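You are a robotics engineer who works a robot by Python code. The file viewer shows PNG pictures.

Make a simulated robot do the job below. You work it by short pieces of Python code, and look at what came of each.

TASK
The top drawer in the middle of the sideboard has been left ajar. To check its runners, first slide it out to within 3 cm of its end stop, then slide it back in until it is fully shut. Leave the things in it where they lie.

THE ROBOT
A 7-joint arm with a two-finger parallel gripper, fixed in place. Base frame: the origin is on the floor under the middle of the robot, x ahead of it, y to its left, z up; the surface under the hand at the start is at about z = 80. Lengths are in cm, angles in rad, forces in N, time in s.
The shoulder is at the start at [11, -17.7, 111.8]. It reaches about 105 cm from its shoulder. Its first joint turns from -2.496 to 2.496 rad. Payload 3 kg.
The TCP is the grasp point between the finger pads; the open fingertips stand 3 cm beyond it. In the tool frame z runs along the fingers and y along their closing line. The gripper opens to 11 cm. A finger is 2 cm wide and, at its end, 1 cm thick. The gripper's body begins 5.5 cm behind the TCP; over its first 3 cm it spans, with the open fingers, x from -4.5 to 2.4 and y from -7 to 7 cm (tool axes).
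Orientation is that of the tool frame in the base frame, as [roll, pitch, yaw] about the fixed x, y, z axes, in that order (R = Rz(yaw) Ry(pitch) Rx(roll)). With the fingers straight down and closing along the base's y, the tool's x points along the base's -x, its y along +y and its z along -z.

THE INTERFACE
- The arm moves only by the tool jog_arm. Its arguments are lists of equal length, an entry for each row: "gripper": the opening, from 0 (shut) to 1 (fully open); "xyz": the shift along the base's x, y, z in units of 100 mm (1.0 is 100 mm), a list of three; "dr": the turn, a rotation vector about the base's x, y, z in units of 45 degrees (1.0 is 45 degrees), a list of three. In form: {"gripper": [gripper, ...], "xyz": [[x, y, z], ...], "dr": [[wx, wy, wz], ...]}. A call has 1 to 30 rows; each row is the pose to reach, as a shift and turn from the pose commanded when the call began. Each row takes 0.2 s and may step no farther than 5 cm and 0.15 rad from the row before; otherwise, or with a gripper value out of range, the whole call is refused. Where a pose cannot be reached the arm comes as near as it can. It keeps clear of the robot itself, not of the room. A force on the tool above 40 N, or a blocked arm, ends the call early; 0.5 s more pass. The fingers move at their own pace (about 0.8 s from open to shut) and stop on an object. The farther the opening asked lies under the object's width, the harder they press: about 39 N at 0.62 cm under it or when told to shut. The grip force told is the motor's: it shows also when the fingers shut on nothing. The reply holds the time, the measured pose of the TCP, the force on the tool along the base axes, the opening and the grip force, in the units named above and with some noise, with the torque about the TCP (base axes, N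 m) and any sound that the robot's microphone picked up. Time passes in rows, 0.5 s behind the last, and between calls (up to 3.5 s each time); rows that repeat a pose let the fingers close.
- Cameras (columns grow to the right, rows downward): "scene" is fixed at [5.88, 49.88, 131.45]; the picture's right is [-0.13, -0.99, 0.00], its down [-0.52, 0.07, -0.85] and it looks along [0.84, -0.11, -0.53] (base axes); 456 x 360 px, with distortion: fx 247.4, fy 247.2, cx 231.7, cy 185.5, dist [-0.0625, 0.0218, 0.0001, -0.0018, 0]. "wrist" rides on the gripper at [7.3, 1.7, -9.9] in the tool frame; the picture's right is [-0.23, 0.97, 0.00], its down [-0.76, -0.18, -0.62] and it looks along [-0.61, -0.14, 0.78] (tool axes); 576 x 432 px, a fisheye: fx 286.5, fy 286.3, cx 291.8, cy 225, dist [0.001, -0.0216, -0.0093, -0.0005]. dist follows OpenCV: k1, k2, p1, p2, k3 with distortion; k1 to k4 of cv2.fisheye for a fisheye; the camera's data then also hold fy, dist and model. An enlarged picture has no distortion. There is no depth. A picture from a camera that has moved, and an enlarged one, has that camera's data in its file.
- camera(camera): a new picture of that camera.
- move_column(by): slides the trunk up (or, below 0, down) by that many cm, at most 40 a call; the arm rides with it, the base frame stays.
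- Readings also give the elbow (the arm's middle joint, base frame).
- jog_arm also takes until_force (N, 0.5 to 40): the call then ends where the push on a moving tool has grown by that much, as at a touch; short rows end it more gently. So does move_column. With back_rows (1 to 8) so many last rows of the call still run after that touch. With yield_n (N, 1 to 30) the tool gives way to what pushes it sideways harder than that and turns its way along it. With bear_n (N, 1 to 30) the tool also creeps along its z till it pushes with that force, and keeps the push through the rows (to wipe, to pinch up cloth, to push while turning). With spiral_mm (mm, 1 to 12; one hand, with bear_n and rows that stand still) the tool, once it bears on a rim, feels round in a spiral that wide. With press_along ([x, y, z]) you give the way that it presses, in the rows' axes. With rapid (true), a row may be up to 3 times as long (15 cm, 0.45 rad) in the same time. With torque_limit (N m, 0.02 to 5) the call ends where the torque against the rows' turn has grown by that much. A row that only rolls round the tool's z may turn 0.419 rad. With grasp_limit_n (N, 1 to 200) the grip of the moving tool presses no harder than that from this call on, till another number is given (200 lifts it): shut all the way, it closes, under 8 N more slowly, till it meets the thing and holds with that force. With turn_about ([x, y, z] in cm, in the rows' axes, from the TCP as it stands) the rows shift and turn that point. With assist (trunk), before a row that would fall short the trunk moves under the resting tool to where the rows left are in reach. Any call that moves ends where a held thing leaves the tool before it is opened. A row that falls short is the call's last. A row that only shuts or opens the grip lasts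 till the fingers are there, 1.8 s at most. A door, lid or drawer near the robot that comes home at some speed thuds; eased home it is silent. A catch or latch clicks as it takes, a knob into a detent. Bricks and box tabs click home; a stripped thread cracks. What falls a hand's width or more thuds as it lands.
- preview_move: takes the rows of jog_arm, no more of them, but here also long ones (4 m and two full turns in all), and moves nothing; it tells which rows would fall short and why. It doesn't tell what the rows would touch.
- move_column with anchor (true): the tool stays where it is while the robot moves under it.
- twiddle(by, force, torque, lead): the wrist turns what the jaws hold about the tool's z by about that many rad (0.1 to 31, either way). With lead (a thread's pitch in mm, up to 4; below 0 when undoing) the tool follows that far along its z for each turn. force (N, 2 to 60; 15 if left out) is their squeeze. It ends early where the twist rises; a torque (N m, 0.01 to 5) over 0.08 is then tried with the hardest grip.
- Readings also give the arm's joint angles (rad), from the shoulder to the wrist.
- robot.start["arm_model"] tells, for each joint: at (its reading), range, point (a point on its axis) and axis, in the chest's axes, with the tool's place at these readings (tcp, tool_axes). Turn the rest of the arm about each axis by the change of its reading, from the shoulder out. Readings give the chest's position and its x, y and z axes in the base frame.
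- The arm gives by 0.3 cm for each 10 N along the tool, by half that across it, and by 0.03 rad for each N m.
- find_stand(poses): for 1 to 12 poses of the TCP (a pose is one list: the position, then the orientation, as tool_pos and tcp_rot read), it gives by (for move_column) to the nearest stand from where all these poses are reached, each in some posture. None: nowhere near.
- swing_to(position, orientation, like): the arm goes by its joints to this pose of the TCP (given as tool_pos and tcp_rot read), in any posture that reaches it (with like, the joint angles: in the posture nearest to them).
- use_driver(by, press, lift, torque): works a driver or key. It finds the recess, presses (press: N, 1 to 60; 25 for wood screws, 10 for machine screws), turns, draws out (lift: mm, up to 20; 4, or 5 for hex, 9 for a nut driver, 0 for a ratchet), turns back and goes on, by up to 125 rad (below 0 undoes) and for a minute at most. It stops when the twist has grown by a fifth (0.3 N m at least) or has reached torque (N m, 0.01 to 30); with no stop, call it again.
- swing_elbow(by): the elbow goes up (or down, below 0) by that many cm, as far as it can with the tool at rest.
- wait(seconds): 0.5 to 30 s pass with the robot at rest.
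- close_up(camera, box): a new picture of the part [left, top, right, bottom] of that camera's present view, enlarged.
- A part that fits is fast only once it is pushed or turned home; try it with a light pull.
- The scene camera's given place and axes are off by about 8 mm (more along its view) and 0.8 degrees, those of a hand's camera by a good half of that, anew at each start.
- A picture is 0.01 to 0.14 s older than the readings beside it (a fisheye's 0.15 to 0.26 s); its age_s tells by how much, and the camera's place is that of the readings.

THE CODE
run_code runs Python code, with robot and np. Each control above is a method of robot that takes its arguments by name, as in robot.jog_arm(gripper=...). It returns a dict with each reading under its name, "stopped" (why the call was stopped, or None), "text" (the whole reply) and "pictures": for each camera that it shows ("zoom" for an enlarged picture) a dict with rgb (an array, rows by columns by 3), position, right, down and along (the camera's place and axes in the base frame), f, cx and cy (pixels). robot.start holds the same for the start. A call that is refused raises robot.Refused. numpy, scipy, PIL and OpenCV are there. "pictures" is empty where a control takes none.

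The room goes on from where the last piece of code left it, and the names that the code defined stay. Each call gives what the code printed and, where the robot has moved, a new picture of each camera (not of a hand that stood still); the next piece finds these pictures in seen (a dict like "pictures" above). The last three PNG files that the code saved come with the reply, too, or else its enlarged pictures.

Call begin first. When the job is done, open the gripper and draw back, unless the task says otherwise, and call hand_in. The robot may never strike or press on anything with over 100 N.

Request:
begin()

```text
The code runs in /workdir/runs/start0.
clock: 0.0
tool_pos: [74.7, -14.18, 90.12]
tcp_rot: [3.138, 0.002, 3.141]
contact_force: [1.0, -1.7, 0.7]
moment: [0.02, -0.01, 0.03]
opening: 11.01
finger_force: 0.1
joint angles: [0.571, 0.653, -0.391, 0.059, 0.305, -0.689, 0.321]
elbow: [54.27, -20.81, 110.28]
trunk travel left (down, up): [-42.5, 46.5]
chest position: [0.27, -0.23, 103.29]
chest axes: [[1.0, 0.0, -0.0023], [0.0, 1.0, 0.0015], [0.0023, -0.0015, 1.0]]
at 0 s; pictures: scene, wrist
```

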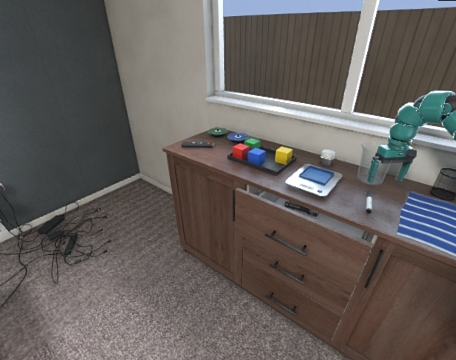

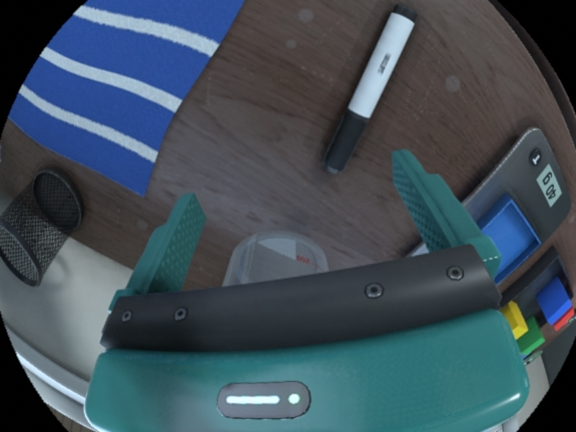

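```python
print(robot.start.keys())
for k,v in robot.start.items():
    if k!='pictures': print(k, v)
for k,v in robot.start['pictures'].items():
    print(k,{a:b for a,b in v.items() if a!='rgb'})
z1=robot.close_up(camera='scene',box=[215,165,395,345])
z2=robot.close_up(camera='scene',box=[310,70,456,250])
print({a:b for a,b in z1['pictures']['zoom'].items() if a!='rgb'})
```

```text
dict_keys(['stopped', 'text', 'clock', 'tool_pos', 'tcp_rot', 'contact_force', 'moment', 'opening', 'finger_force', 'joint angles', 'elbow', 'trunk travel left (down, up)', 'chest position', 'chest axes', 'pictures', 'arm_model'])
stopped None
text clock: 0.0
tool_pos: [74.7, -14.18, 90.12]
tcp_rot: [3.138, 0.002, 3.141]
contact_force: [1.0, -1.7, 0.7]
moment: [0.02, -0.01, 0.03]
opening: 11.01
finger_force: 0.1
joint angles: [0.571, 0.653, -0.391, 0.059, 0.305, -0.689, 0.321]
elbow: [54.27, -20.81, 110.28]
trunk travel left (down, up): [-42.5, 46.5]
chest position: [0.27, -0.23, 103.29]
chest axes: [[1.0, 0.0, -0.0023], [0.0, 1.0, 0.0015], [0.0023, -0.0015, 1.0]]
clock 0.0
tool_pos [74.7, -14.18, 90.12]
tcp_rot [3.138, 0.002, 3.141]
contact_force [1.0, -1.7, 0.7]
moment [0.02, -0.01, 0.03]
opening 11.01
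finger_force 0.1
joint angles [0.571, 0.653, -0.391, 0.059, 0.305, -0.689, 0.321]
elbow [54.27, -20.81, 110.28]
trunk travel left (down, up) [-42.5, 46.5]
chest position [0.27, -0.23, 103.29]
chest axes [[1.0, 0.0, -0.0023], [0.0, 1.0, 0.0015], [0.0023, -0.0015, 1.0]]
arm_model {'at': [0.57142, 0.65223, -0.39043, 0.05917, 0.30561, -0.68888, 0.32149], 'range': [[-2.46091, 2.46091], [-0.41888, 0.64577], [-0.62832, 0.62832], [-0.29671, 0.64577], [-2.86234, 2.86234], [-0.68068, 0.68068], [-3.00197, 3.00197]], 'point': [[10.74, -17.55, 8.56], [19.39, -23.11, -6.8], [30.49, -27.3, -2.05], [53.93, -20.7, 7.06], [59.36, -18.89, 10.18], [74.3, -13.94, 6.76], [74.33, -13.95, 0.76]], 'axis': [[0.0023, -0.0015, -1.0], [-1.6227, -2.5233, 0.0001], [0.6376, -0.4101, -1.8508], [0.6548, -3.7989, 1.0673], [0.8329, 0.278, 0.4786], [0.9455, -2.8471, 0.0085], [0.0039, -0.0017, -1.0]], 'slides': [False, False, False, False, False, False, False], 'tcp': [74.38, -13.97, -12.74], 'tool_axes': [[-1.0, 0.0009, -0.0039], [0.0009, 1.0, -0.0017], [0.0039, -0.0017, -1.0]]}
scene {'position': array([  5.88,  49.88, 131.45]), 'right': array([-0.1316, -0.9913,  0.    ]), 'down': array([-0.5229,  0.0694, -0.8496]), 'along': array([ 0.8422, -0.1118, -0.5275]), 'f': 247.4, 'cx': 231.7, 'cy': 185.5, 'fy': 247.2, 'dist': array([-0.0625,  0.0218,  0.0001, -0.0018,  0.    ]), 'model': 'radial', 'age_s': 0.066}
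wrist {'position': array([ 67.65, -12.61,  99.97]), 'right': array([2.273e-01, 9.739e-01, 8.000e-04]), 'down': array([ 0.7618, -0.1783,  0.6228]), 'along': array([ 0.6066, -0.1409, -0.7824]), 'f': 286.5, 'cx': 291.8, 'cy': 225.0, 'fy': 286.3, 'dist': array([ 0.001 , -0.0216, -0.0093, -0.0005]), 'model': 'fisheye', 'age_s': 0.24}
{'position': array([  5.88,  49.88, 131.45]), 'right': array([-0.1316, -0.9913,  0.    ]), 'down': array([-0.5229,  0.0694, -0.8496]), 'along': array([ 0.8422, -0.1118, -0.5275]), 'f': 474.4, 'cx': 80.3, 'cy': 40.3, 'age_s': 0.066}
at 0 s; pictures: 002_zoom.png, 003_zoom.png
```

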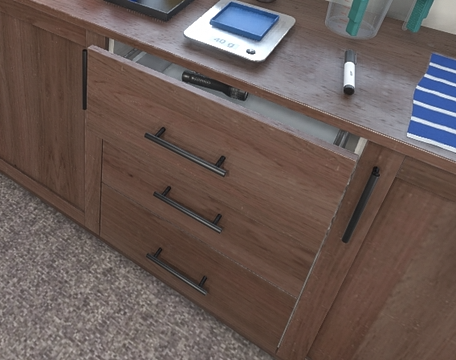

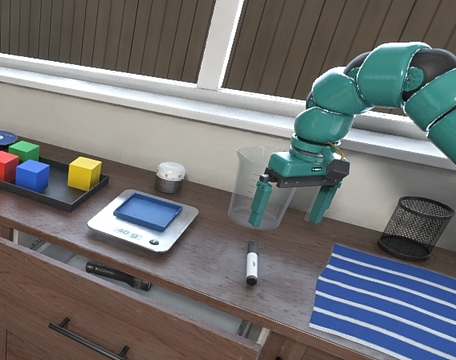

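```python
import cv2
from PIL import Image
from scipy.spatial.transform import Rotation as Rot
np.set_printoptions(precision=2,suppress=True)
def ray(p,u,v):
    m=p.get('model')
    K=np.array([[p['f'],0,p['cx']],[0,p.get('fy',p['f']),p['cy']],[0,0,1.]])
    pt=np.array([[[u,v]]],float)
    if m=='fisheye': x,y=cv2.fisheye.undistortPoints(pt,K,np.array(p['dist'],float))[0,0]
    elif m=='radial': x,y=cv2.undistortPoints(pt,K,np.array(p['dist'],float))[0,0]
    else: x,y=(u-p['cx'])/p['f'],(v-p['cy'])/p.get('fy',p['f'])
    d=np.array(p['right'])*x+np.array(p['down'])*y+np.array(p['along'])
    return np.array(p['position'],float),d/np.linalg.norm(d)
def onz(p,u,v,z):
    o,d=ray(p,u,v); return o+d*(z-o[2])/d[2]
def onplane(p,u,v,n,c):
    o,d=ray(p,u,v); n=np.array(n); return o+d*(c-o@n)/(d@n)
def proj(p,X):
    X=np.array(X,float)-p['position']
    c=np.array([X@p['right'],X@p['down'],X@p['along']])
    K=np.array([[p['f'],0,p['cx']],[0,p.get('fy',p['f']),p['cy']],[0,0,1.]])
    m=p.get('model')
    if m=='fisheye': return cv2.fisheye.projectPoints(c.reshape(1,1,3),np.zeros(3),np.zeros(3),K,np.array(p['dist'],float))[0].ravel()
    return cv2.projectPoints(c.reshape(1,1,3),np.zeros(3),np.zeros(3),K,np.array(p.get('dist',np.zeros(5)),float))[0].ravel()
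def tri(obs):
    A=np.zeros((3,3));b=np.zeros(3)
    for p,u,v in obs:
        o,d=ray(p,u,v);M=np.eye(3)-np.outer(d,d);A+=M;b+=M@o
    X=np.linalg.solve(A,b)
    return X,[np.linalg.norm(np.cross(X-ray(*ob)[0],ray(*ob)[1])) for ob in obs]
S=robot.start['pictures']['scene'];W=robot.start['pictures']['wrist']
Z1=z1['pictures']['zoom']
for uv in [(164,149),(200,163),(300,201),(400,238),(455,258)]: print('top edge',uv,onz(S,*uv,80))
for uv in [(90,47),(357,157)]: print('drawer top',uv,onz(Z1,*uv,76), onz(Z1,*uv,77))
for uv in [(146,135),(226,174),(154,194),(221,230),(147,255),(207,292)]: print('handles',uv,[onz(Z1,*uv,z) for z in (65,45,25)])
print(tri([(Z1,349,93),(W,405,10)]))
print(proj(S,robot.start['tool_pos']))
Image.fromarray(S['rgb']).resize((1368,1080),Image.LANCZOS).save('s.png')
z3=robot.close_up(camera='scene',box=[255,215,325,270])
Image.fromarray(z3['pictures']['zoom']['rgb']).save('h.png')
z4=robot.close_up(camera='scene',box=[230,170,390,260])
Image.fromarray(z4['pictures']['zoom']['rgb']).resize((912,720),Image.LANCZOS).save('d.png')
```

```text
top edge (164, 149) [128.4   69.15  80.  ]
top edge (200, 163) [109.53  50.91  80.  ]
top edge (300, 201) [74.29 15.98 80.  ]
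top edge (400, 238) [51.7  -7.29 80.  ]
top edge (455, 258) [ 42.27 -17.25  80.  ]
drawer top (90, 47) [91.41 36.41 76.  ] [89.86 36.65 77.  ]
drawer top (357, 157) [53.82 -0.78 76.  ] [52.96  0.13 77.  ]
handles (146, 135) [array([74.47, 27.46, 65.  ]), array([95.12, 20.71, 45.  ]), array([115.77,  13.96,  25.  ])]
handles (226, 174) [array([62.58, 15.51, 65.  ]), array([79.65,  5.16, 45.  ]), array([96.71, -5.18, 25.  ])]
handles (154, 194) [array([59.88, 29.74, 65.  ]), array([76.13, 23.68, 45.  ]), array([92.38, 17.61, 25.  ])]
handles (221, 230) [array([51.4 , 20.91, 65.  ]), array([65.1 , 12.19, 45.  ]), array([78.8 ,  3.48, 25.  ])]
handles (147, 255) [array([48.65, 33.87, 65.  ]), array([61.53, 29.05, 45.  ]), array([74.4 , 24.23, 25.  ])]
handles (207, 292) [array([41.86, 26.8 , 65.  ]), array([52.68, 19.86, 45.  ]), array([63.51, 12.91, 25.  ])]
(array([66.06, -5.18, 79.63]), [np.float64(1.0490016867458385), np.float64(1.0490016867458276)])
[382.83 170.74]
at 0 s; pictures: s.png, h.png, d.png
```

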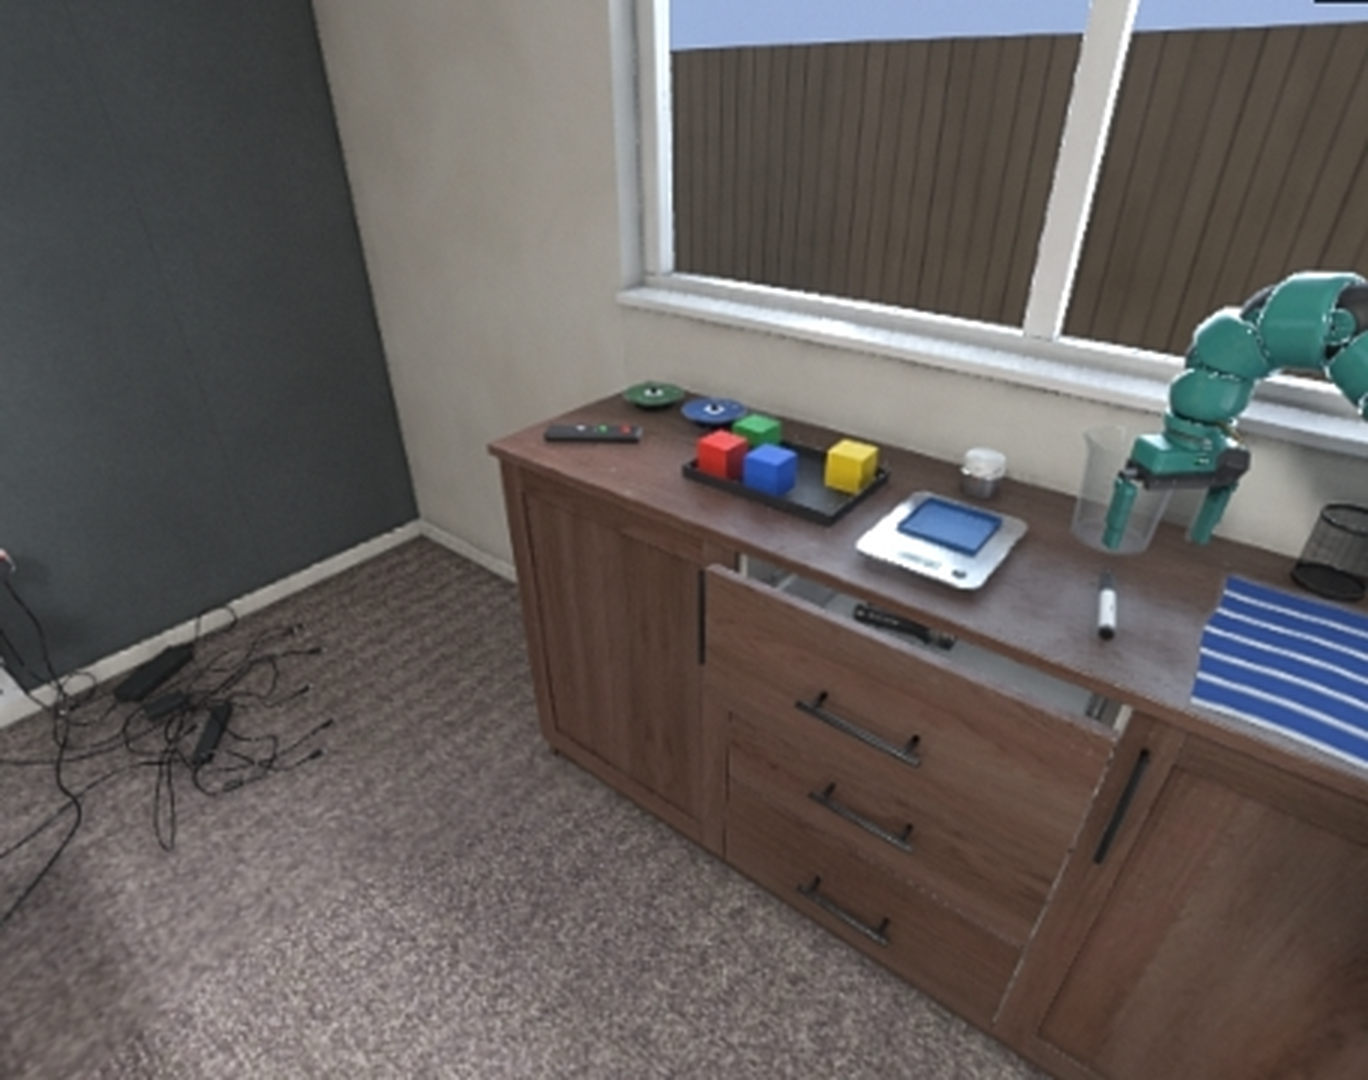

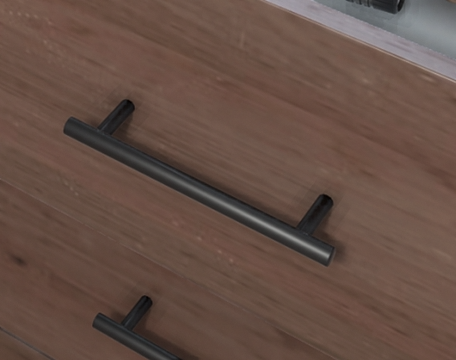

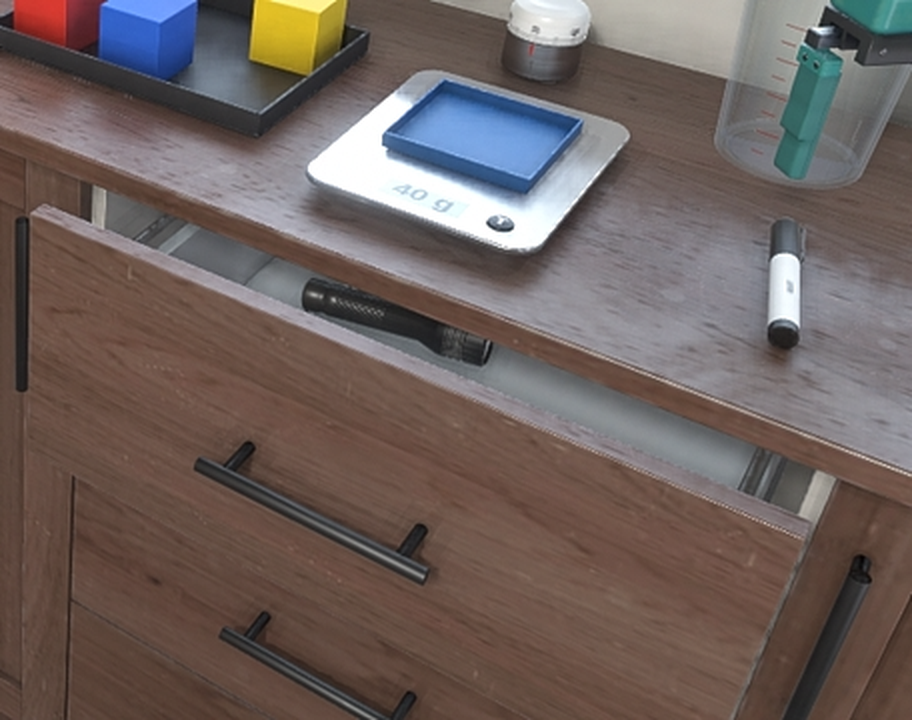

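```python
am=robot.start['arm_model']
q0=np.array(am['at']);PT=np.array(am['point']);AX=np.array(am['axis']);RG=np.array(am['range'])
C0=np.array(robot.start['chest position']);CA=np.array(robot.start['chest axes']).T
def fk(q,dz=0):
    R=np.eye(3);t=np.zeros(3);pts=[]
    for i in range(7):
        pts.append(R@PT[i]+t)
        Ri=Rot.from_rotvec(AX[i]*(q[i]-q0[i])).as_matrix()
        t=t+R@(PT[i]-Ri@PT[i]);R=R@Ri
    p=R@np.array(am['tcp'])+t
    c=C0+[0,0,dz]
    return CA@p+c, CA@R@np.array(am['tool_axes']).T, np.array([CA@x+c for x in pts])
print(fk(q0))
from scipy.optimize import least_squares
def ik(p,R,qi,dz=0):
    def f(q):
        a,b,_=fk(q,dz)
        return np.r_[a-p,30*Rot.from_matrix(b@R.T).as_rotvec(),0.02*(q-qi)*np.linalg.norm(AX,axis=1)]
    s=least_squares(f,np.clip(qi,RG[:,0]+1e-3,RG[:,1]-1e-3),bounds=(RG[:,0],RG[:,1]))
    return s.x,np.linalg.norm(s.fun[:6])
tv=np.array([1,1,0])/2**.5; nv=np.array([-1,1,0])/2**.5; up=np.array([0,0,1.])
def orient(tilt,yaw,flip):
    # z into the drawer, tilted down round the bar, then turned round closing line toward +tv
    a=np.radians(tilt);b=np.radians(yaw)
    z=-nv*np.cos(a)-up*np.sin(a); y=up*np.cos(a)-nv*np.sin(a)
    z=z*np.cos(b)+tv*np.sin(b)
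    y=y*flip
    return np.c_[np.cross(y,z),y,z]
def rpy(R): return Rot.from_matrix(R).as_euler('xyz')
H=np.array([68.5,21.5,65])
for tilt in (0,20,35):
  for yaw in (0,20,35):
    for flip in (1,-1):
        R=orient(tilt,yaw,flip)
        r=robot.find_stand(poses=[list(map(float,np.r_[H+nv*s,rpy(R)])) for s in (-6,0,10,20,30,38)])
        print(tilt,yaw,flip,R[:,0],r['text'])
```

```text
(array([ 74.62, -14.18,  90.36]), array([[-1.,  0.,  0.],
       [ 0.,  1., -0.],
       [-0., -0., -1.]]), array([[ 11.03, -17.79, 111.8 ],
       [ 19.64, -23.33,  96.41],
       [ 30.76, -27.53, 101.13],
       [ 54.22, -20.94, 110.19],
       [ 59.65, -19.14, 113.31],
       [ 74.59, -14.18, 109.86],
       [ 74.6 , -14.18, 103.86]]))
0 0 1 [ 0.71  0.71 -0.  ] by: None
0 0 -1 [-0.71 -0.71  0.  ] by: None
0 20 1 [ 0.42  0.91 -0.  ] by: None
0 20 -1 [-0.42 -0.91  0.  ] by: None
0 35 1 [ 0.17  0.98 -0.  ] by: None
0 35 -1 [-0.17 -0.98  0.  ] by: None
20 0 1 [0.71 0.71 0.  ] by: None
20 0 -1 [-0.71 -0.71  0.  ] by: None
20 20 1 [0.44 0.89 0.12] by: None
20 20 -1 [-0.44 -0.89 -0.12] by: None
20 35 1 [0.2  0.96 0.2 ] by: None
20 35 -1 [-0.2  -0.96 -0.2 ] by: None
35 0 1 [0.71 0.71 0.  ] by: None
35 0 -1 [-0.71 -0.71  0.  ] by: None
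35 20 1 [0.47 0.86 0.2 ] by: None
35 20 -1 [-0.47 -0.86 -0.2 ] by: None
35 35 1 [0.25 0.91 0.33] by: -30.0
35 35 -1 [-0.25 -0.91 -0.33] by: -30.0
at 0 s; pictures: scene, wrist
```

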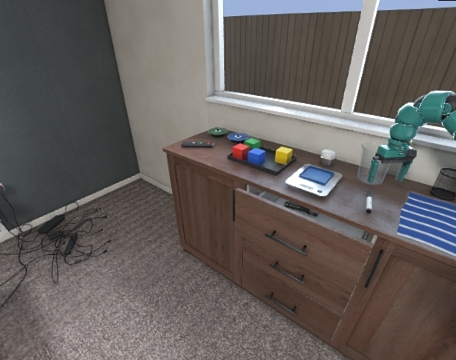

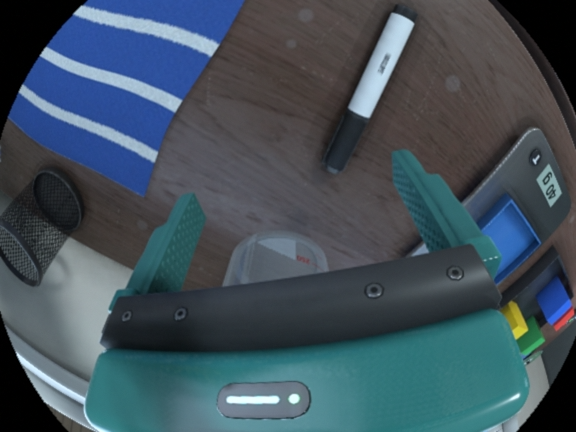

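```python
import time
rng=np.random.default_rng(0)
def ikm(p,R,dz,n=6):
    best=None
    for k in range(n):
        qi=q0 if k==0 else rng.uniform(RG[:,0],RG[:,1])*0.7
        q,e=ik(p,R,qi,dz)
        if best is None or e<best[1]: best=(q,e)
        if e<0.05: break
    return best
t=time.time()
for tilt,yaw in [(0,0),(20,20),(0,45),(35,0),(35,20),(35,35),(45,0),(45,20),(45,35),(55,0),(55,20),(20,45)]:
    R=orient(tilt,yaw,-1)
    for dz in (-10,-25,-40):
        es=[ikm(H+nv*s,R,dz,2)[1] for s in (-6,10,20,30,38)]
        print(tilt,yaw,dz,np.array(es))
    if time.time()-t>50: break
```

```text
0 0 -10 [ 2.87  4.47  6.91 10.49 13.8 ]
0 0 -25 [ 0.    1.65  4.22  8.33 12.08]
0 0 -40 [ 0.21  1.87  4.55  8.49 12.23]
20 20 -10 [0.   0.   0.   3.01 6.43]
20 20 -25 [0.   0.   0.   1.46 5.01]
20 20 -40 [0.   0.   0.   2.99 6.48]
0 45 -10 [0.   0.   0.   0.   1.82]
0 45 -25 [0. 0. 0. 0. 0.]
0 45 -40 [5.43 0.   0.   0.   0.  ]
35 0 -10 [0.12 1.08 3.13 6.25 9.51]
35 0 -25 [0.   0.55 2.96 6.44 9.79]
35 0 -40 [ 2.09  3.46  5.67  8.32 12.77]
35 20 -10 [0.   0.   0.   1.2  4.51]
35 20 -25 [0.   0.   0.   0.48 3.83]
35 20 -40 [0.   0.   0.   2.91 6.19]
35 35 -10 [0.   0.   0.   0.   0.86]
35 35 -25 [0.   1.34 0.   0.   0.  ]
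35 35 -40 [0.   0.   0.   0.   1.94]
45 0 -10 [0.   0.24 2.1  5.03 7.99]
45 0 -25 [0.   0.36 2.54 5.72 8.84]
45 0 -40 [ 2.78  4.12  5.97  8.01 12.46]
45 20 -10 [0.   0.   0.   0.   3.11]
45 20 -25 [0.   0.   0.   0.   2.89]
45 20 -40 [0.   0.   0.   2.68 5.78]
45 35 -10 [0. 0. 0. 0. 0.]
45 35 -25 [0. 0. 0. 0. 0.]
45 35 -40 [0.   0.38 0.   0.   1.54]
55 0 -10 [0.   0.   1.09 3.77 6.61]
55 0 -25 [0.   0.   2.13 4.94 7.78]
55 0 -40 [ 3.94  5.34  4.98  9.7  12.17]
at 0 s; pictures: none, as the robot has not moved
```

```python
def boxd(P,lo,hi):
    d=np.maximum(np.maximum(lo-P,P-hi),0); return np.linalg.norm(d,axis=-1)
B=np.array([tv,nv,up])
def links(q,dz):
    p,R,pts=fk(q,dz)
    return np.vstack([np.linspace(pts[i],pts[i+1],5) for i in range(6)])
def clear(q,dz,s):
    P=links(q,dz)@B.T
    return boxd(P,np.array([-40,-90,0]),np.array([140,-41,80])).min(), boxd(P,np.array([37,-60,52]),np.array([91,-37+s,77])).min()
t=time.time()
for tilt,yaw in [(35,35),(40,30),(45,30),(30,40)]:
    R=orient(tilt,yaw,1)
    for dz in (-5,-12,-20):
        q,e=ikm(H,R,dz,5)
        print('--',tilt,yaw,dz)
        for s in (-6,0,10,20,30,38):
            q,e=ik(H+nv*s,R,q,dz)
            print(s,round(e,2),q,np.array(clear(q,dz,s)),fk(q,dz)[2][3])
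```

```text
-- 35 35 -5
-6 0.0 [ 0.18  0.34 -0.45 -0.02  1.43  0.27  0.49] [4.01 6.15] [50.53 -1.78 78.59]
0 0.0 [ 0.09  0.34 -0.46 -0.02  1.42  0.3   0.52] [7.37 4.46] [48.36  1.98 78.17]
10 0.0 [-0.12  0.33 -0.43 -0.    1.48  0.35  0.55] [10.84  2.01] [44.13  8.71 77.48]
20 0.0 [-0.42  0.35 -0.35  0.01  1.6   0.38  0.58] [16.28  0.57] [39.09 15.82 77.15]
30 0.0 [-0.86  0.38 -0.16 -0.    1.8   0.38  0.64] [24.2   1.03] [32.56 23.11 78.11]
38 1.95 [-1.27  0.4   0.06 -0.03  1.94  0.34  0.67] [27.86  1.71] [25.51 26.79 80.21]
-- 35 35 -12
-6 0.0 [ 0.03  0.53 -0.39 -0.18  1.51  0.23  0.95] [5.51 8.9 ] [52.76  1.76 87.15]
0 0.0 [-0.06  0.53 -0.4  -0.19  1.57  0.26  0.97] [8.56 7.94] [50.42  5.65 86.96]
10 0.0 [-0.23  0.52 -0.4  -0.18  1.66  0.31  0.98] [11.58  6.26] [46.01 12.11 86.01]
20 0.0 [-0.47  0.5  -0.34 -0.16  1.73  0.35  0.94] [16.35  4.49] [40.81 18.46 84.37]
30 0.0 [-0.79  0.48 -0.21 -0.12  1.81  0.37  0.84] [21.15  2.82] [34.21 24.45 81.85]
38 0.56 [-1.27  0.44  0.06 -0.03  1.98  0.37  0.58] [25.59  0.77] [25.6  27.88 77.46]
-- 35 35 -20
-6 0.0 [-0.04  0.63 -0.36 -0.24  1.62  0.19  0.97] [ 7.37 11.04] [50.36  3.27 88.24]
0 0.0 [-0.13  0.63 -0.37 -0.25  1.68  0.21  1.  ] [ 9.02 10.26] [47.72  7.12 88.3 ]
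10 0.0 [-0.3   0.62 -0.37 -0.25  1.79  0.26  1.  ] [12.45  8.42] [43.27 13.14 87.5 ]
20 0.0 [-0.52  0.59 -0.33 -0.22  1.86  0.31  0.95] [17.01  5.91] [38.76 18.83 85.49]
30 0.0 [-0.79  0.55 -0.22 -0.17  1.91  0.36  0.83] [20.69  3.17] [33.45 24.4  82.08]
38 0.0 [-1.19  0.5  -0.01 -0.07  1.98  0.39  0.55] [22.98  0.29] [26.65 28.47 76.26]
-- 40 30 -5
-6 0.0 [-0.07  0.47 -0.3  -0.16  1.5   0.23  0.93] [5.98 9.51] [53.79  2.41 88.48]
0 0.0 [-0.15  0.47 -0.32 -0.16  1.55  0.26  0.96] [10.11  8.57] [51.48  6.26 88.24]
10 0.0 [-0.32  0.46 -0.31 -0.16  1.64  0.3   0.98] [15.61  7.03] [46.82 12.72 87.28]
20 0.0 [-0.56  0.45 -0.26 -0.13  1.75  0.34  0.94] [20.02  5.46] [40.99 19.02 85.7 ]
30 0.0 [-0.94  0.43 -0.09 -0.08  1.91  0.35  0.8 ] [24.99  3.92] [32.97 24.79 82.95]
38 2.36 [-1.26  0.41  0.06 -0.04  2.05  0.34  0.68] [27.77  2.16] [25.88 27.03 81.31]
-- 40 30 -12
-6 0.0 [-0.1   0.55 -0.3  -0.22  1.58  0.21  0.98] [ 7.42 10.96] [52.96  3.58 89.73]
0 0.0 [-0.18  0.55 -0.31 -0.23  1.64  0.23  1.02] [11.23 10.21] [50.48  7.49 89.71]
10 0.0 [-0.35  0.55 -0.31 -0.22  1.74  0.28  1.03] [14.28  8.65] [45.82 13.78 88.88]
20 0.0 [-0.57  0.53 -0.27 -0.2   1.84  0.32  0.99] [18.68  6.59] [40.49 19.69 87.  ]
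30 0.0 [-0.87  0.5  -0.15 -0.14  1.93  0.35  0.85] [21.91  4.04] [33.86 25.14 83.63]
38 1.15 [-1.26  0.45  0.05 -0.05  2.08  0.37  0.59] [25.51  1.37] [25.98 27.99 78.6 ]
-- 40 30 -20
-6 0.0 [-0.47  0.37 -0.32  0.4  -1.14 -0.59  2.23] [10.72 12.72] [39.53 16.68 63.28]
0 0.0 [-0.58  0.37 -0.32  0.39 -1.23 -0.59  2.29] [16.72 12.72] [35.56 19.61 63.27]
10 0.0 [-0.76  0.37 -0.31  0.36 -1.32 -0.61  2.45] [20.34 12.72] [29.32 23.38 63.7 ]
20 0.0 [-0.92  0.39 -0.28  0.31 -1.34 -0.63  2.67] [21.67 12.72] [23.95 26.18 65.01]
30 0.0 [-1.08  0.43 -0.23  0.23 -1.25 -0.64  2.97] [22.5  11.68] [19.56 28.63 68.27]
38 2.7 [-1.38  0.44 -0.06  0.21 -1.09 -0.63  3.  ] [23.44 10.94] [14.6  30.36 69.69]
-- 45 30 -5
-6 0.0 [-0.1   0.49 -0.27 -0.19  1.52  0.2   1.  ] [ 7.   10.61] [54.23  2.5  90.52]
0 0.0 [-0.17  0.49 -0.29 -0.19  1.56  0.23  1.04] [10.53  9.87] [51.91  6.4  90.42]
10 0.0 [-0.34  0.48 -0.29 -0.19  1.66  0.27  1.07] [16.39  8.51] [47.26 12.84 89.6 ]
20 0.0 [-0.56  0.47 -0.25 -0.16  1.78  0.3   1.03] [20.29  6.84] [41.57 18.97 87.98]
30 0.0 [-0.88  0.45 -0.13 -0.11  1.92  0.33  0.9 ] [24.45  4.59] [34.14 24.53 85.08]
38 1.64 [-1.25  0.42  0.06 -0.05  2.11  0.33  0.7 ] [27.69  2.27] [26.25 27.06 81.81]
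-- 45 30 -12
-6 0.0 [-0.12  0.57 -0.28 -0.23  1.61  0.18  1.01] [ 8.   11.47] [53.13  3.28 91.11]
0 0.0 [-0.19  0.57 -0.3  -0.24  1.66  0.2   1.05] [11.74 10.88] [50.63  7.22 91.21]
10 0.0 [-0.36  0.56 -0.3  -0.24  1.76  0.24  1.08] [14.67  9.66] [45.95 13.52 90.53]
20 0.0 [-0.56  0.54 -0.27 -0.22  1.87  0.28  1.04] [18.73  7.65] [40.71 19.35 88.74]
30 0.0 [-0.84  0.51 -0.17 -0.16  1.97  0.33  0.92] [21.59  4.82] [34.44 24.72 85.45]
38 0.51 [-1.25  0.46  0.05 -0.05  2.15  0.36  0.61] [25.43  1.53] [26.33 27.98 79.19]
-- 45 30 -20
-6 0.0 [-1.39  0.44  0.54  0.21 -0.18 -0.49  2.51] [10.03 12.03] [37.33 12.85 72.17]
0 0.0 [-1.5   0.43  0.54  0.21 -0.25 -0.5   2.59] [16.03 12.03] [33.71 15.48 71.88]
10 0.0 [-1.63  0.43  0.49  0.22 -0.4  -0.53  2.72] [23.76 12.03] [28.05 19.9  71.36]
20 0.0 [-1.67  0.44  0.39  0.21 -0.6  -0.56  2.84] [23.76 12.03] [22.67 24.48 71.28]
30 0.0 [-1.58  0.46  0.2   0.19 -0.82 -0.59  3.  ] [23.76 12.03] [17.95 28.78 71.87]
38 2.42 [-1.38  0.45 -0.05  0.23 -1.02 -0.64  3.  ] [23.44 10.43] [15.32 30.34 69.87]
-- 30 40 -5
-6 0.0 [ 0.25  0.26 -0.48  0.06  1.26  0.24  0.25] [5.75 7.75] [46.79 -2.37 73.36]
0 0.0 [ 0.16  0.25 -0.49  0.07  1.23  0.27  0.28] [7.27 6.51] [44.45  1.2  73.04]
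10 0.0 [-0.07  0.25 -0.46  0.08  1.28  0.31  0.32] [10.42  4.22] [40.52  7.59 72.61]
20 0.0 [-0.4   0.29 -0.37  0.08  1.45  0.36  0.39] [15.73  1.52] [36.7  14.48 72.93]
30 0.0 [-0.82  0.35 -0.18  0.05  1.68  0.38  0.52] [23.83  0.  ] [31.86 21.86 75.12]
38 1.5 [-1.28  0.39  0.07 -0.02  1.84  0.34  0.66] [27.92  1.12] [25.24 26.48 79.1 ]
-- 30 40 -12
-6 0.0 [ 0.31  0.32 -0.55  0.02  1.39  0.27  0.26] [3.45 6.31] [49.   -3.14 72.61]
0 0.0 [ 0.22  0.32 -0.56  0.02  1.36  0.31  0.29] [4.73 4.72] [46.91  0.63 72.33]
10 0.0 [-0.    0.32 -0.53  0.04  1.39  0.36  0.32] [7.93 2.31] [42.97  7.41 71.77]
20 0.0 [-0.3   0.34 -0.45  0.05  1.51  0.39  0.36] [13.02  0.1 ] [38.5  14.6  71.53]
30 0.0 [-0.68  0.38 -0.3   0.04  1.69  0.41  0.43] [20.04  0.  ] [33.18 21.9  72.46]
38 0.0 [-1.21  0.43  0.01 -0.01  1.86  0.37  0.55] [25.2   0.11] [26.02 27.59 75.8 ]
-- 30 40 -20
-6 0.0 [ 0.07  0.61 -0.44 -0.22  1.55  0.2   0.98] [5.38 9.63] [50.19  1.87 86.41]
0 0.0 [-0.02  0.62 -0.45 -0.22  1.62  0.23  0.99] [6.91 8.72] [47.66  5.71 86.4 ]
10 0.0 [-0.2   0.6  -0.45 -0.22  1.72  0.28  0.98] [10.3   6.77] [43.47 11.85 85.56]
20 0.0 [-0.43  0.58 -0.39 -0.2   1.78  0.33  0.93] [15.1   4.46] [39.12 17.87 83.73]
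30 0.0 [-0.72  0.54 -0.28 -0.16  1.8   0.37  0.82] [19.99  2.12] [33.84 23.78 80.86]
38 0.0 [-1.07  0.51 -0.1  -0.09  1.84  0.39  0.63] [22.41  0.  ] [27.77 28.07 76.91]
at 0 s; pictures: none, as the robot has not moved
```

```python
print('depth', onz(S,207,130,80)@nv, onz(S,164,149,80)@nv)
GN=np.linalg.norm(AX,axis=1)
def margin(q): return (np.minimum(q-RG[:,0],RG[:,1]-q)*GN).min()
t=time.time()
res={}
for tilt,yaw in [(20,35),(30,30),(40,30),(10,40)]:
  for dz in (-12,-20,-28):
    R=orient(tilt,yaw,-1)
    out=[]
    for qi in ([-0.47,0.37,-0.32,0.4,-1.14,-0.59,-0.9],[-1.39,0.44,0.54,0.21,-0.18,-0.49,-0.6],[-0.8,0.3,0,0.3,2.2,0.55,-0.3+3.14],[-0.8,0.3,0,0.3,-0.9,-0.55,-0.5]):
        q=np.array(qi);L=[]
        for s in (-6,0,10,20,28):
            q,e=ik(H+nv*s,R,q,dz)
            L.append((e,min(clear(q,dz,s)),margin(q),q))
        print(tilt,yaw,dz,'err',np.array([l[0] for l in L]),'clr',round(min(l[1] for l in L),1),'mar',np.array([l[2] for l in L]),L[1][3],L[-1][3])
print(time.time()-t)
```

```text
depth -77.28448354929415 -41.9005403618244
20 35 -12 err [0. 0. 0. 0. 0.] clr 12.2 mar [0.75 0.7  0.6  0.48 0.4 ] [-0.72  0.28 -0.22  0.37 -1.3  -0.45 -0.75] [-1.19  0.35 -0.16  0.19 -1.45 -0.55 -0.05]
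20 35 -12 err [0. 0. 0. 0. 0.] clr 12.2 mar [0.31 0.33 0.46 0.57 0.5 ] [-1.51  0.28  0.47  0.23 -0.52 -0.43 -0.31] [-1.5   0.38  0.09  0.15 -1.2  -0.52  0.04]
20 35 -12 err [0.   0.   0.   0.32 2.91] clr 3.1 mar [0.28 0.24 0.14 0.   0.  ] [-0.66  0.27  0.03  0.26  2.2   0.31  2.76] [-1.05  0.32 -0.01  0.2   1.95  0.42  3.  ]
20 35 -12 err [0. 0. 0. 0. 0.] clr 12.2 mar [0.58 0.55 0.5  0.46 0.42] [-0.98  0.28  0.04  0.39 -0.97 -0.5  -0.71] [-1.34  0.36 -0.04  0.19 -1.33 -0.54 -0.06]
20 35 -20 err [0. 0. 0. 0. 0.] clr 12.2 mar [0.63 0.59 0.52 0.42 0.33] [-0.69  0.33 -0.26  0.4  -1.32 -0.48 -0.96] [-1.17  0.38 -0.18  0.23 -1.49 -0.57 -0.28]
20 35 -20 err [0. 0. 0. 0. 0.] clr 12.2 mar [0.18 0.2  0.35 0.53 0.46] [-1.56  0.34  0.53  0.24 -0.47 -0.44 -0.5 ] [-1.59  0.41  0.16  0.17 -1.16 -0.53 -0.17]
20 35 -20 err [0.   0.   0.   0.   0.21] clr 4.5 mar [0.47 0.43 0.33 0.18 0.  ] [-0.66  0.32  0.02  0.27  2.28  0.36  2.57] [-1.12  0.38  0.03  0.17  1.97  0.43  3.  ]
20 35 -20 err [0. 0. 0. 0. 0.] clr 12.2 mar [0.43 0.41 0.39 0.38 0.36] [-0.99  0.32  0.06  0.42 -0.94 -0.55 -0.91] [-1.37  0.39 -0.02  0.23 -1.32 -0.56 -0.3 ]
20 35 -28 err [0. 0. 0. 0. 0.] clr 12.2 mar [0.51 0.49 0.43 0.35 0.27] [-0.66  0.38 -0.3   0.4  -1.35 -0.52 -1.09] [-1.14  0.43 -0.21  0.23 -1.51 -0.59 -0.43]
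20 35 -28 err [0. 0. 0. 0. 0.] clr 12.2 mar [0.19 0.22 0.37 0.49 0.42] [-1.55  0.41  0.52  0.25 -0.52 -0.46 -0.71] [-1.58  0.46  0.16  0.18 -1.2  -0.54 -0.34]
20 35 -28 err [0. 0. 0. 0. 0.] clr 4.1 mar [0.47 0.54 0.48 0.32 0.13] [-0.65  0.37  0.    0.28  2.32  0.4   2.43] [-1.07  0.43 -0.01  0.17  1.96  0.46  2.88]
20 35 -28 err [0. 0. 0. 0. 0.] clr 12.2 mar [0.32 0.31 0.33 0.33 0.32] [-1.    0.38  0.07  0.42 -0.94 -0.58 -1.06] [-1.37  0.44 -0.02  0.23 -1.34 -0.57 -0.46]
30 30 -12 err [0. 0. 0. 0. 0.] clr 11.9 mar [0.56 0.52 0.43 0.34 0.28] [-0.67  0.3  -0.25  0.37 -1.26 -0.51 -0.71] [-1.14  0.38 -0.18  0.19 -1.32 -0.59 -0.03]
30 30 -12 err [0. 0. 0. 0. 0.] clr 11.9 mar [0.31 0.32 0.45 0.48 0.41] [-1.49  0.33  0.47  0.22 -0.43 -0.45 -0.34] [-1.48  0.4   0.1   0.15 -1.06 -0.54  0.04]
30 30 -12 err [0.   0.   0.   1.41 4.19] clr 2.8 mar [0.26 0.2  0.09 0.   0.  ] [-0.64  0.3  -0.    0.24  2.28  0.36  2.8 ] [-1.07  0.33  0.01  0.2   2.13  0.45  3.  ]
30 30 -12 err [0. 0. 0. 0. 0.] clr 11.9 mar [0.41 0.37 0.34 0.31 0.31] [-0.93  0.3   0.01  0.39 -0.94 -0.56 -0.69] [-1.29  0.38 -0.06  0.2  -1.21 -0.58 -0.06]
30 30 -20 err [0. 0. 0. 0. 0.] clr 11.9 mar [0.43 0.4  0.34 0.25 0.2 ] [-0.65  0.35 -0.28  0.38 -1.3  -0.55 -0.86] [-1.12  0.41 -0.21  0.22 -1.37 -0.62 -0.22]
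30 30 -20 err [0. 0. 0. 0. 0.] clr 11.9 mar [0.24 0.26 0.39 0.42 0.35] [-1.51  0.39  0.5   0.23 -0.46 -0.48 -0.52] [-1.54  0.44  0.14  0.17 -1.06 -0.56 -0.14]
30 30 -20 err [0.   0.   0.   0.   1.71] clr 4.4 mar [0.4  0.36 0.25 0.07 0.  ] [-0.63  0.34 -0.01  0.25  2.33  0.41  2.64] [-1.14  0.39  0.06  0.17  2.15  0.46  3.  ]
30 30 -20 err [0. 0. 0. 0. 0.] clr 11.9 mar [0.27 0.25 0.24 0.23 0.23] [-0.94  0.35  0.02  0.41 -0.95 -0.6  -0.86] [-1.31  0.42 -0.05  0.23 -1.23 -0.61 -0.25]
30 30 -28 err [0. 0. 0. 0. 0.] clr 11.9 mar [0.31 0.29 0.24 0.17 0.12] [-0.63  0.41 -0.3   0.37 -1.33 -0.58 -0.96] [-1.09  0.46 -0.23  0.21 -1.37 -0.64 -0.32]
30 30 -28 err [0. 0. 0. 0. 0.] clr 11.9 mar [0.29 0.32 0.44 0.37 0.3 ] [-1.48  0.46  0.47  0.24 -0.57 -0.5  -0.7 ] [-1.51  0.49  0.12  0.16 -1.12 -0.58 -0.26]
30 30 -28 err [0.   0.   0.   0.   0.12] clr 5.3 mar [0.44 0.46 0.36 0.19 0.  ] [-0.63  0.4  -0.02  0.25  2.36  0.44  2.54] [-1.2   0.46  0.09  0.12  2.15  0.47  3.  ]
30 30 -28 err [0. 0. 0. 0. 0.] clr 11.9 mar [0.18 0.17 0.18 0.18 0.17] [-0.96  0.41  0.04  0.4  -0.97 -0.62 -0.98] [-1.3   0.47 -0.05  0.22 -1.25 -0.62 -0.37]
40 30 -12 err [0. 0. 0. 0. 0.] clr 10.7 mar [0.42 0.39 0.34 0.27 0.23] [-0.59  0.31 -0.29  0.39 -1.18 -0.55 -0.74] [-1.07  0.37 -0.22  0.24 -1.24 -0.6  -0.1 ]
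40 30 -12 err [0. 0. 0. 0. 0.] clr 10.7 mar [0.22 0.22 0.32 0.46 0.4 ] [-1.5   0.36  0.52  0.2  -0.25 -0.46 -0.38] [-1.58  0.41  0.2   0.17 -0.82 -0.55 -0.01]
40 30 -12 err [0.   0.   0.   1.66 4.58] clr 2.3 mar [0.27 0.21 0.08 0.   0.  ] [-0.6   0.31 -0.03  0.23  2.42  0.38  2.8 ] [-1.06  0.34  0.01  0.21  2.3   0.46  3.  ]
40 30 -12 err [0. 0. 0. 0. 0.] clr 10.7 mar [0.25 0.23 0.21 0.21 0.23] [-0.85  0.31 -0.03  0.41 -0.85 -0.6  -0.72] [-1.26  0.38 -0.06  0.26 -1.09 -0.61 -0.15]
40 30 -20 err [0. 0. 0. 0. 0.] clr 10.7 mar [0.28 0.26 0.22 0.17 0.13] [-0.58  0.37 -0.32  0.39 -1.23 -0.59 -0.85] [-1.05  0.42 -0.25  0.25 -1.28 -0.64 -0.24]
40 30 -20 err [0. 0. 0. 0. 0.] clr 10.7 mar [0.2  0.2  0.31 0.38 0.33] [-1.51  0.42  0.53  0.22 -0.32 -0.5  -0.55] [-1.6   0.45  0.21  0.18 -0.87 -0.57 -0.16]
40 30 -20 err [0.   0.   0.   0.   2.23] clr 3.9 mar [0.34 0.32 0.21 0.03 0.  ] [-0.6   0.36 -0.03  0.24  2.46  0.43  2.68] [-1.16  0.39  0.08  0.18  2.35  0.47  3.  ]
40 30 -20 err [0. 0. 0. 0. 0.] clr 10.7 mar [0.11 0.1  0.1  0.11 0.13] [-0.87  0.36 -0.01  0.42 -0.88 -0.65 -0.85] [-1.27  0.42 -0.06  0.27 -1.12 -0.64 -0.3 ]
40 30 -28 err [0. 0. 0. 0. 0.] clr 10.7 mar [0.15 0.13 0.11 0.06 0.04] [-0.56  0.43 -0.33  0.38 -1.24 -0.64 -0.91] [-1.03  0.47 -0.25  0.24 -1.27 -0.67 -0.32]
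40 30 -28 err [0. 0. 0. 0. 0.] clr 10.7 mar [0.29 0.3  0.37 0.3  0.25] [-1.47  0.48  0.48  0.23 -0.46 -0.53 -0.7 ] [-1.55  0.51  0.17  0.18 -0.96 -0.6  -0.28]
40 30 -28 err [0.   0.   0.   0.   0.66] clr 5.3 mar [0.32 0.38 0.29 0.12 0.  ] [-0.6   0.41 -0.03  0.23  2.48  0.47  2.6 ] [-1.23  0.46  0.13  0.13  2.34  0.47  3.  ]
40 30 -28 err [0. 0. 0. 0. 0.] clr 10.7 mar [0.02 0.02 0.03 0.06 0.08] [-0.89  0.42  0.    0.41 -0.9  -0.67 -0.94] [-1.27  0.47 -0.06  0.25 -1.14 -0.66 -0.39]
10 40 -12 err [0. 0. 0. 0. 0.] clr 12.0 mar [0.86 0.88 0.76 0.62 0.51] [-0.75  0.26 -0.19  0.38 -1.31 -0.39 -0.79] [-1.24  0.33 -0.13  0.18 -1.57 -0.51 -0.07]
10 40 -12 err [0. 0. 0. 0. 0.] clr 12.0 mar [0.36 0.37 0.51 0.66 0.58] [-1.49  0.24  0.44  0.25 -0.63 -0.4  -0.3 ] [-1.52  0.35  0.09  0.15 -1.34 -0.49  0.02]
10 40 -12 err [0.  0.  0.  0.  1.6] clr 3.2 mar [0.3  0.27 0.19 0.05 0.  ] [-0.68  0.25  0.06  0.27  2.14  0.27  2.73] [-1.04  0.31 -0.02  0.2   1.77  0.39  3.  ]
10 40 -12 err [0. 0. 0. 0. 0.] clr 12.0 mar [0.77 0.72 0.66 0.6  0.53] [-1.02  0.25  0.08  0.39 -0.99 -0.44 -0.71] [-1.37  0.34 -0.02  0.18 -1.45 -0.5  -0.06]
10 40 -20 err [0. 0. 0. 0. 0.] clr 12.0 mar [0.75 0.78 0.69 0.58 0.48] [-0.71  0.3  -0.24  0.42 -1.29 -0.42 -1.08] [-1.22  0.36 -0.15  0.24 -1.58 -0.52 -0.35]
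10 40 -20 err [0. 0. 0. 0. 0.] clr 12.0 mar [0.16 0.18 0.32 0.6  0.57] [-1.58  0.29  0.54  0.25 -0.49 -0.41 -0.48] [-1.62  0.38  0.18  0.18 -1.25 -0.49 -0.22]
10 40 -20 err [0. 0. 0. 0. 0.] clr 3.9 mar [0.53 0.5  0.41 0.28 0.11] [-0.67  0.29  0.05  0.29  2.26  0.31  2.5 ] [-1.09  0.35  0.01  0.2   1.84  0.4   2.89]
10 40 -20 err [0. 0. 0. 0. 0.] clr 12.0 mar [0.58 0.56 0.54 0.53 0.49] [-1.03  0.29  0.11  0.43 -0.9  -0.49 -0.95] [-1.42  0.36  0.01  0.23 -1.4  -0.52 -0.36]
10 40 -28 err [0. 0. 0. 0. 0.] clr 12.0 mar [0.66 0.67 0.62 0.53 0.44] [-0.68  0.35 -0.28  0.43 -1.31 -0.46 -1.25] [-1.2   0.4  -0.18  0.25 -1.59 -0.54 -0.54]
10 40 -28 err [0. 0. 0. 0. 0.] clr 12.0 mar [0.1  0.13 0.28 0.57 0.55] [-1.59  0.36  0.57  0.26 -0.48 -0.42 -0.71] [-1.64  0.43  0.2   0.19 -1.25 -0.5  -0.41]
10 40 -28 err [0. 0. 0. 0. 0.] clr 4.5 mar [0.47 0.55 0.59 0.45 0.28] [-0.66  0.34  0.03  0.3   2.32  0.34  2.33] [-1.08  0.4   0.    0.21  1.89  0.42  2.72]
10 40 -28 err [0. 0. 0. 0. 0.] clr 12.0 mar [0.45 0.44 0.46 0.48 0.46] [-1.04  0.34  0.12  0.44 -0.86 -0.53 -1.13] [-1.43  0.41  0.03  0.25 -1.39 -0.53 -0.55]
43.09362554550171
at 0 s; pictures: none, as the robot has not moved
```

```python
RG_=orient(20,35,-1)
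Ppre=H+nv*14
qpre,e=ik(Ppre,RG_,np.array([-0.95,0.3,-0.15,0.32,-1.3,-0.5,-0.5]),-12)
print(qpre,e)
r=robot.move_column(by=20);print(r['text'])
def st(r): 
    return np.array(r['tool_pos']),Rot.from_euler('xyz',r['tcp_rot']).as_matrix(),np.array(r['joint angles']),r['chest position'][2]-C0[2]
p,R,q,dz=st(r)
for a in np.linspace(0,1,11):
    qq=q+(qpre-q)*a
    pp,RR,pts=fk(qq,dz)
    print(round(a,1),pp,B@pp,np.array(clear(qq,dz,0)),pts[3])
```

```text
[-1.03  0.3  -0.14  0.32 -1.38 -0.5  -0.47] 2.351226645372685e-06
clock: 2.8
tool_pos: [74.79, -14.18, 110.18]
tcp_rot: [3.136, 0.0, 3.141]
contact_force: [-0.2, 0.3, -0.1]
moment: [0.0, -0.01, 0.0]
opening: 11.01
finger_force: 0.1
joint angles: [0.569, 0.653, -0.387, 0.058, 0.307, -0.688, 0.319]
elbow: [54.11, -20.7, 129.99]
trunk travel left (down, up): [-62.5, 26.5]
chest position: [0.3, -0.2, 123.19]
chest axes: [[1.0, 0.0, -0.0022], [0.0, 1.0, 0.0015], [0.0022, -0.0015, 1.0]]
0.0 [ 74.68 -14.28 110.35] [ 42.71 -62.9  110.35] [37.83 46.94] [ 54.23 -20.99 130.21]
0.1 [ 78.16  -8.52 108.68] [ 49.24 -61.29 108.68] [37.97 45.08] [ 55.78 -15.77 127.42]
0.2 [ 80.63  -2.37 106.87] [ 55.34 -58.69 106.87] [38.06 42.97] [ 56.4  -10.06 124.33]
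0.3 [ 81.93   3.89 104.91] [ 60.69 -55.18 104.91] [37.49 40.56] [ 55.93  -4.07 120.97]
0.4 [ 81.96   9.98 102.85] [ 65.01 -50.9  102.85] [34.9 37.9] [ 54.27   1.93 117.4 ]
0.5 [ 80.71  15.61 100.82] [ 68.11 -46.03 100.82] [32.1  35.09] [ 51.39   7.65 113.68]
0.6 [78.23 20.58 98.95] [ 69.87 -40.77  98.95] [30.19 32.44] [ 47.36  12.77 109.86]
0.7 [74.64 24.7  97.46] [ 70.24 -35.31  97.46] [30.01 31.19] [ 42.32  17.01 106.  ]
0.8 [70.07 27.89 96.52] [ 69.27 -29.83  96.52] [31.61 31.71] [ 36.51  20.12 102.17]
0.9 [64.68 30.12 96.3 ] [ 67.03 -24.44  96.3 ] [34.56 33.76] [30.21 21.93 98.44]
1.0 [58.6 31.4 96.9] [ 63.64 -19.23  96.9 ] [38.24 36.8 ] [23.76 22.34 94.87]
at 3 s; pictures: scene, wrist
```

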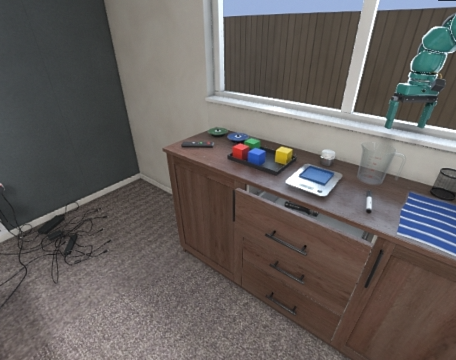

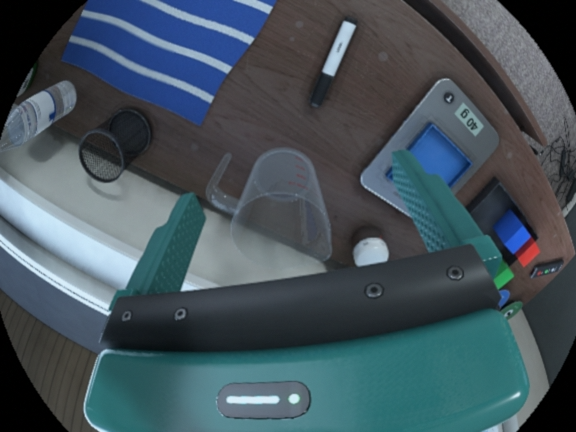

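```python
pp,RR,_=fk(qpre,dz)
r=robot.swing_to(position=list(map(float,pp)),orientation=list(map(float,rpy(RG_))),like=list(map(float,qpre)))
print(r['text'])
```

```text
clock: 7.2
tool_pos: [58.7, 31.49, 96.91]
tcp_rot: [-1.864, 0.198, -1.778]
contact_force: [0.4, -0.3, 0.0]
moment: [0.01, 0.02, 0.0]
opening: 11.01
finger_force: 0.2
joint angles: [-0.393, 0.661, -0.641, -0.201, -0.885, -0.45, 0.792]
elbow: [28.68, 18.91, 117.05]
trunk travel left (down, up): [-62.5, 26.5]
chest position: [0.17, -0.08, 122.84]
chest axes: [[1.0, -0.0001, -0.0013], [0.0001, 1.0, -0.0004], [0.0013, 0.0004, 1.0]]
at 7 s; pictures: scene, wrist
```

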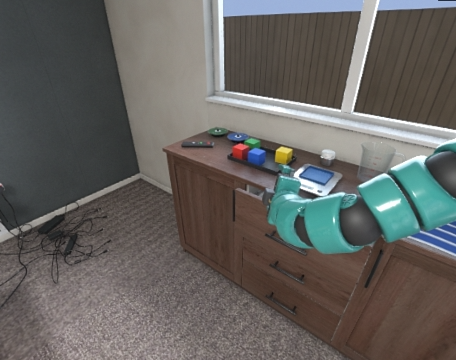

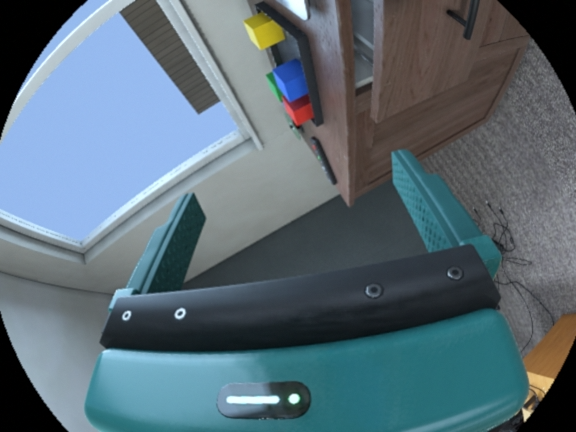

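```python
p,R,q,dz=st(r);print(fk(q,dz))
r=robot.swing_elbow(by=-12);print(r['text'])
p,R,q,dz=st(r);print(fk(q,dz)[2])
```

```text
(array([ 57.71,  26.61, 108.07]), array([[-0.2 , -0.24,  0.95],
       [-0.96,  0.24, -0.14],
       [-0.19, -0.94, -0.28]]), array([[ 11.03, -17.79, 131.35],
       [ 20.49, -13.87, 115.96],
       [ 30.15,  -7.18, 120.98],
       [ 26.03,  17.98, 126.05],
       [ 27.2 ,  23.16, 122.27],
       [ 39.21,  29.41, 113.54],
       [ 44.9 ,  28.55, 111.86]]))
clock: 7.8
tool_pos: [58.7, 31.46, 96.88]
tcp_rot: [-1.864, 0.198, -1.779]
contact_force: [0.4, 0.2, -0.2]
moment: [-0.01, 0.01, 0.0]
opening: 11.01
finger_force: 0.0
joint angles: [-0.393, 0.66, -0.641, -0.201, -0.885, -0.45, 0.791]
elbow: [28.68, 18.91, 117.05]
out of reach, approached as far as the arm can: row 1
trunk travel left (down, up): [-62.5, 26.5]
chest position: [0.17, -0.08, 122.84]
chest axes: [[1.0, 0.0001, -0.0014], [-0.0001, 1.0, -0.0004], [0.0014, 0.0004, 1.0]]
[[ 11.03 -17.79 131.35]
 [ 20.49 -13.87 115.96]
 [ 30.17  -7.17 120.95]
 [ 26.06  18.   126.  ]
 [ 27.22  23.17 122.21]
 [ 39.2   29.41 113.44]
 [ 44.89  28.55 111.74]]
at 8 s; pictures: scene, wrist
```

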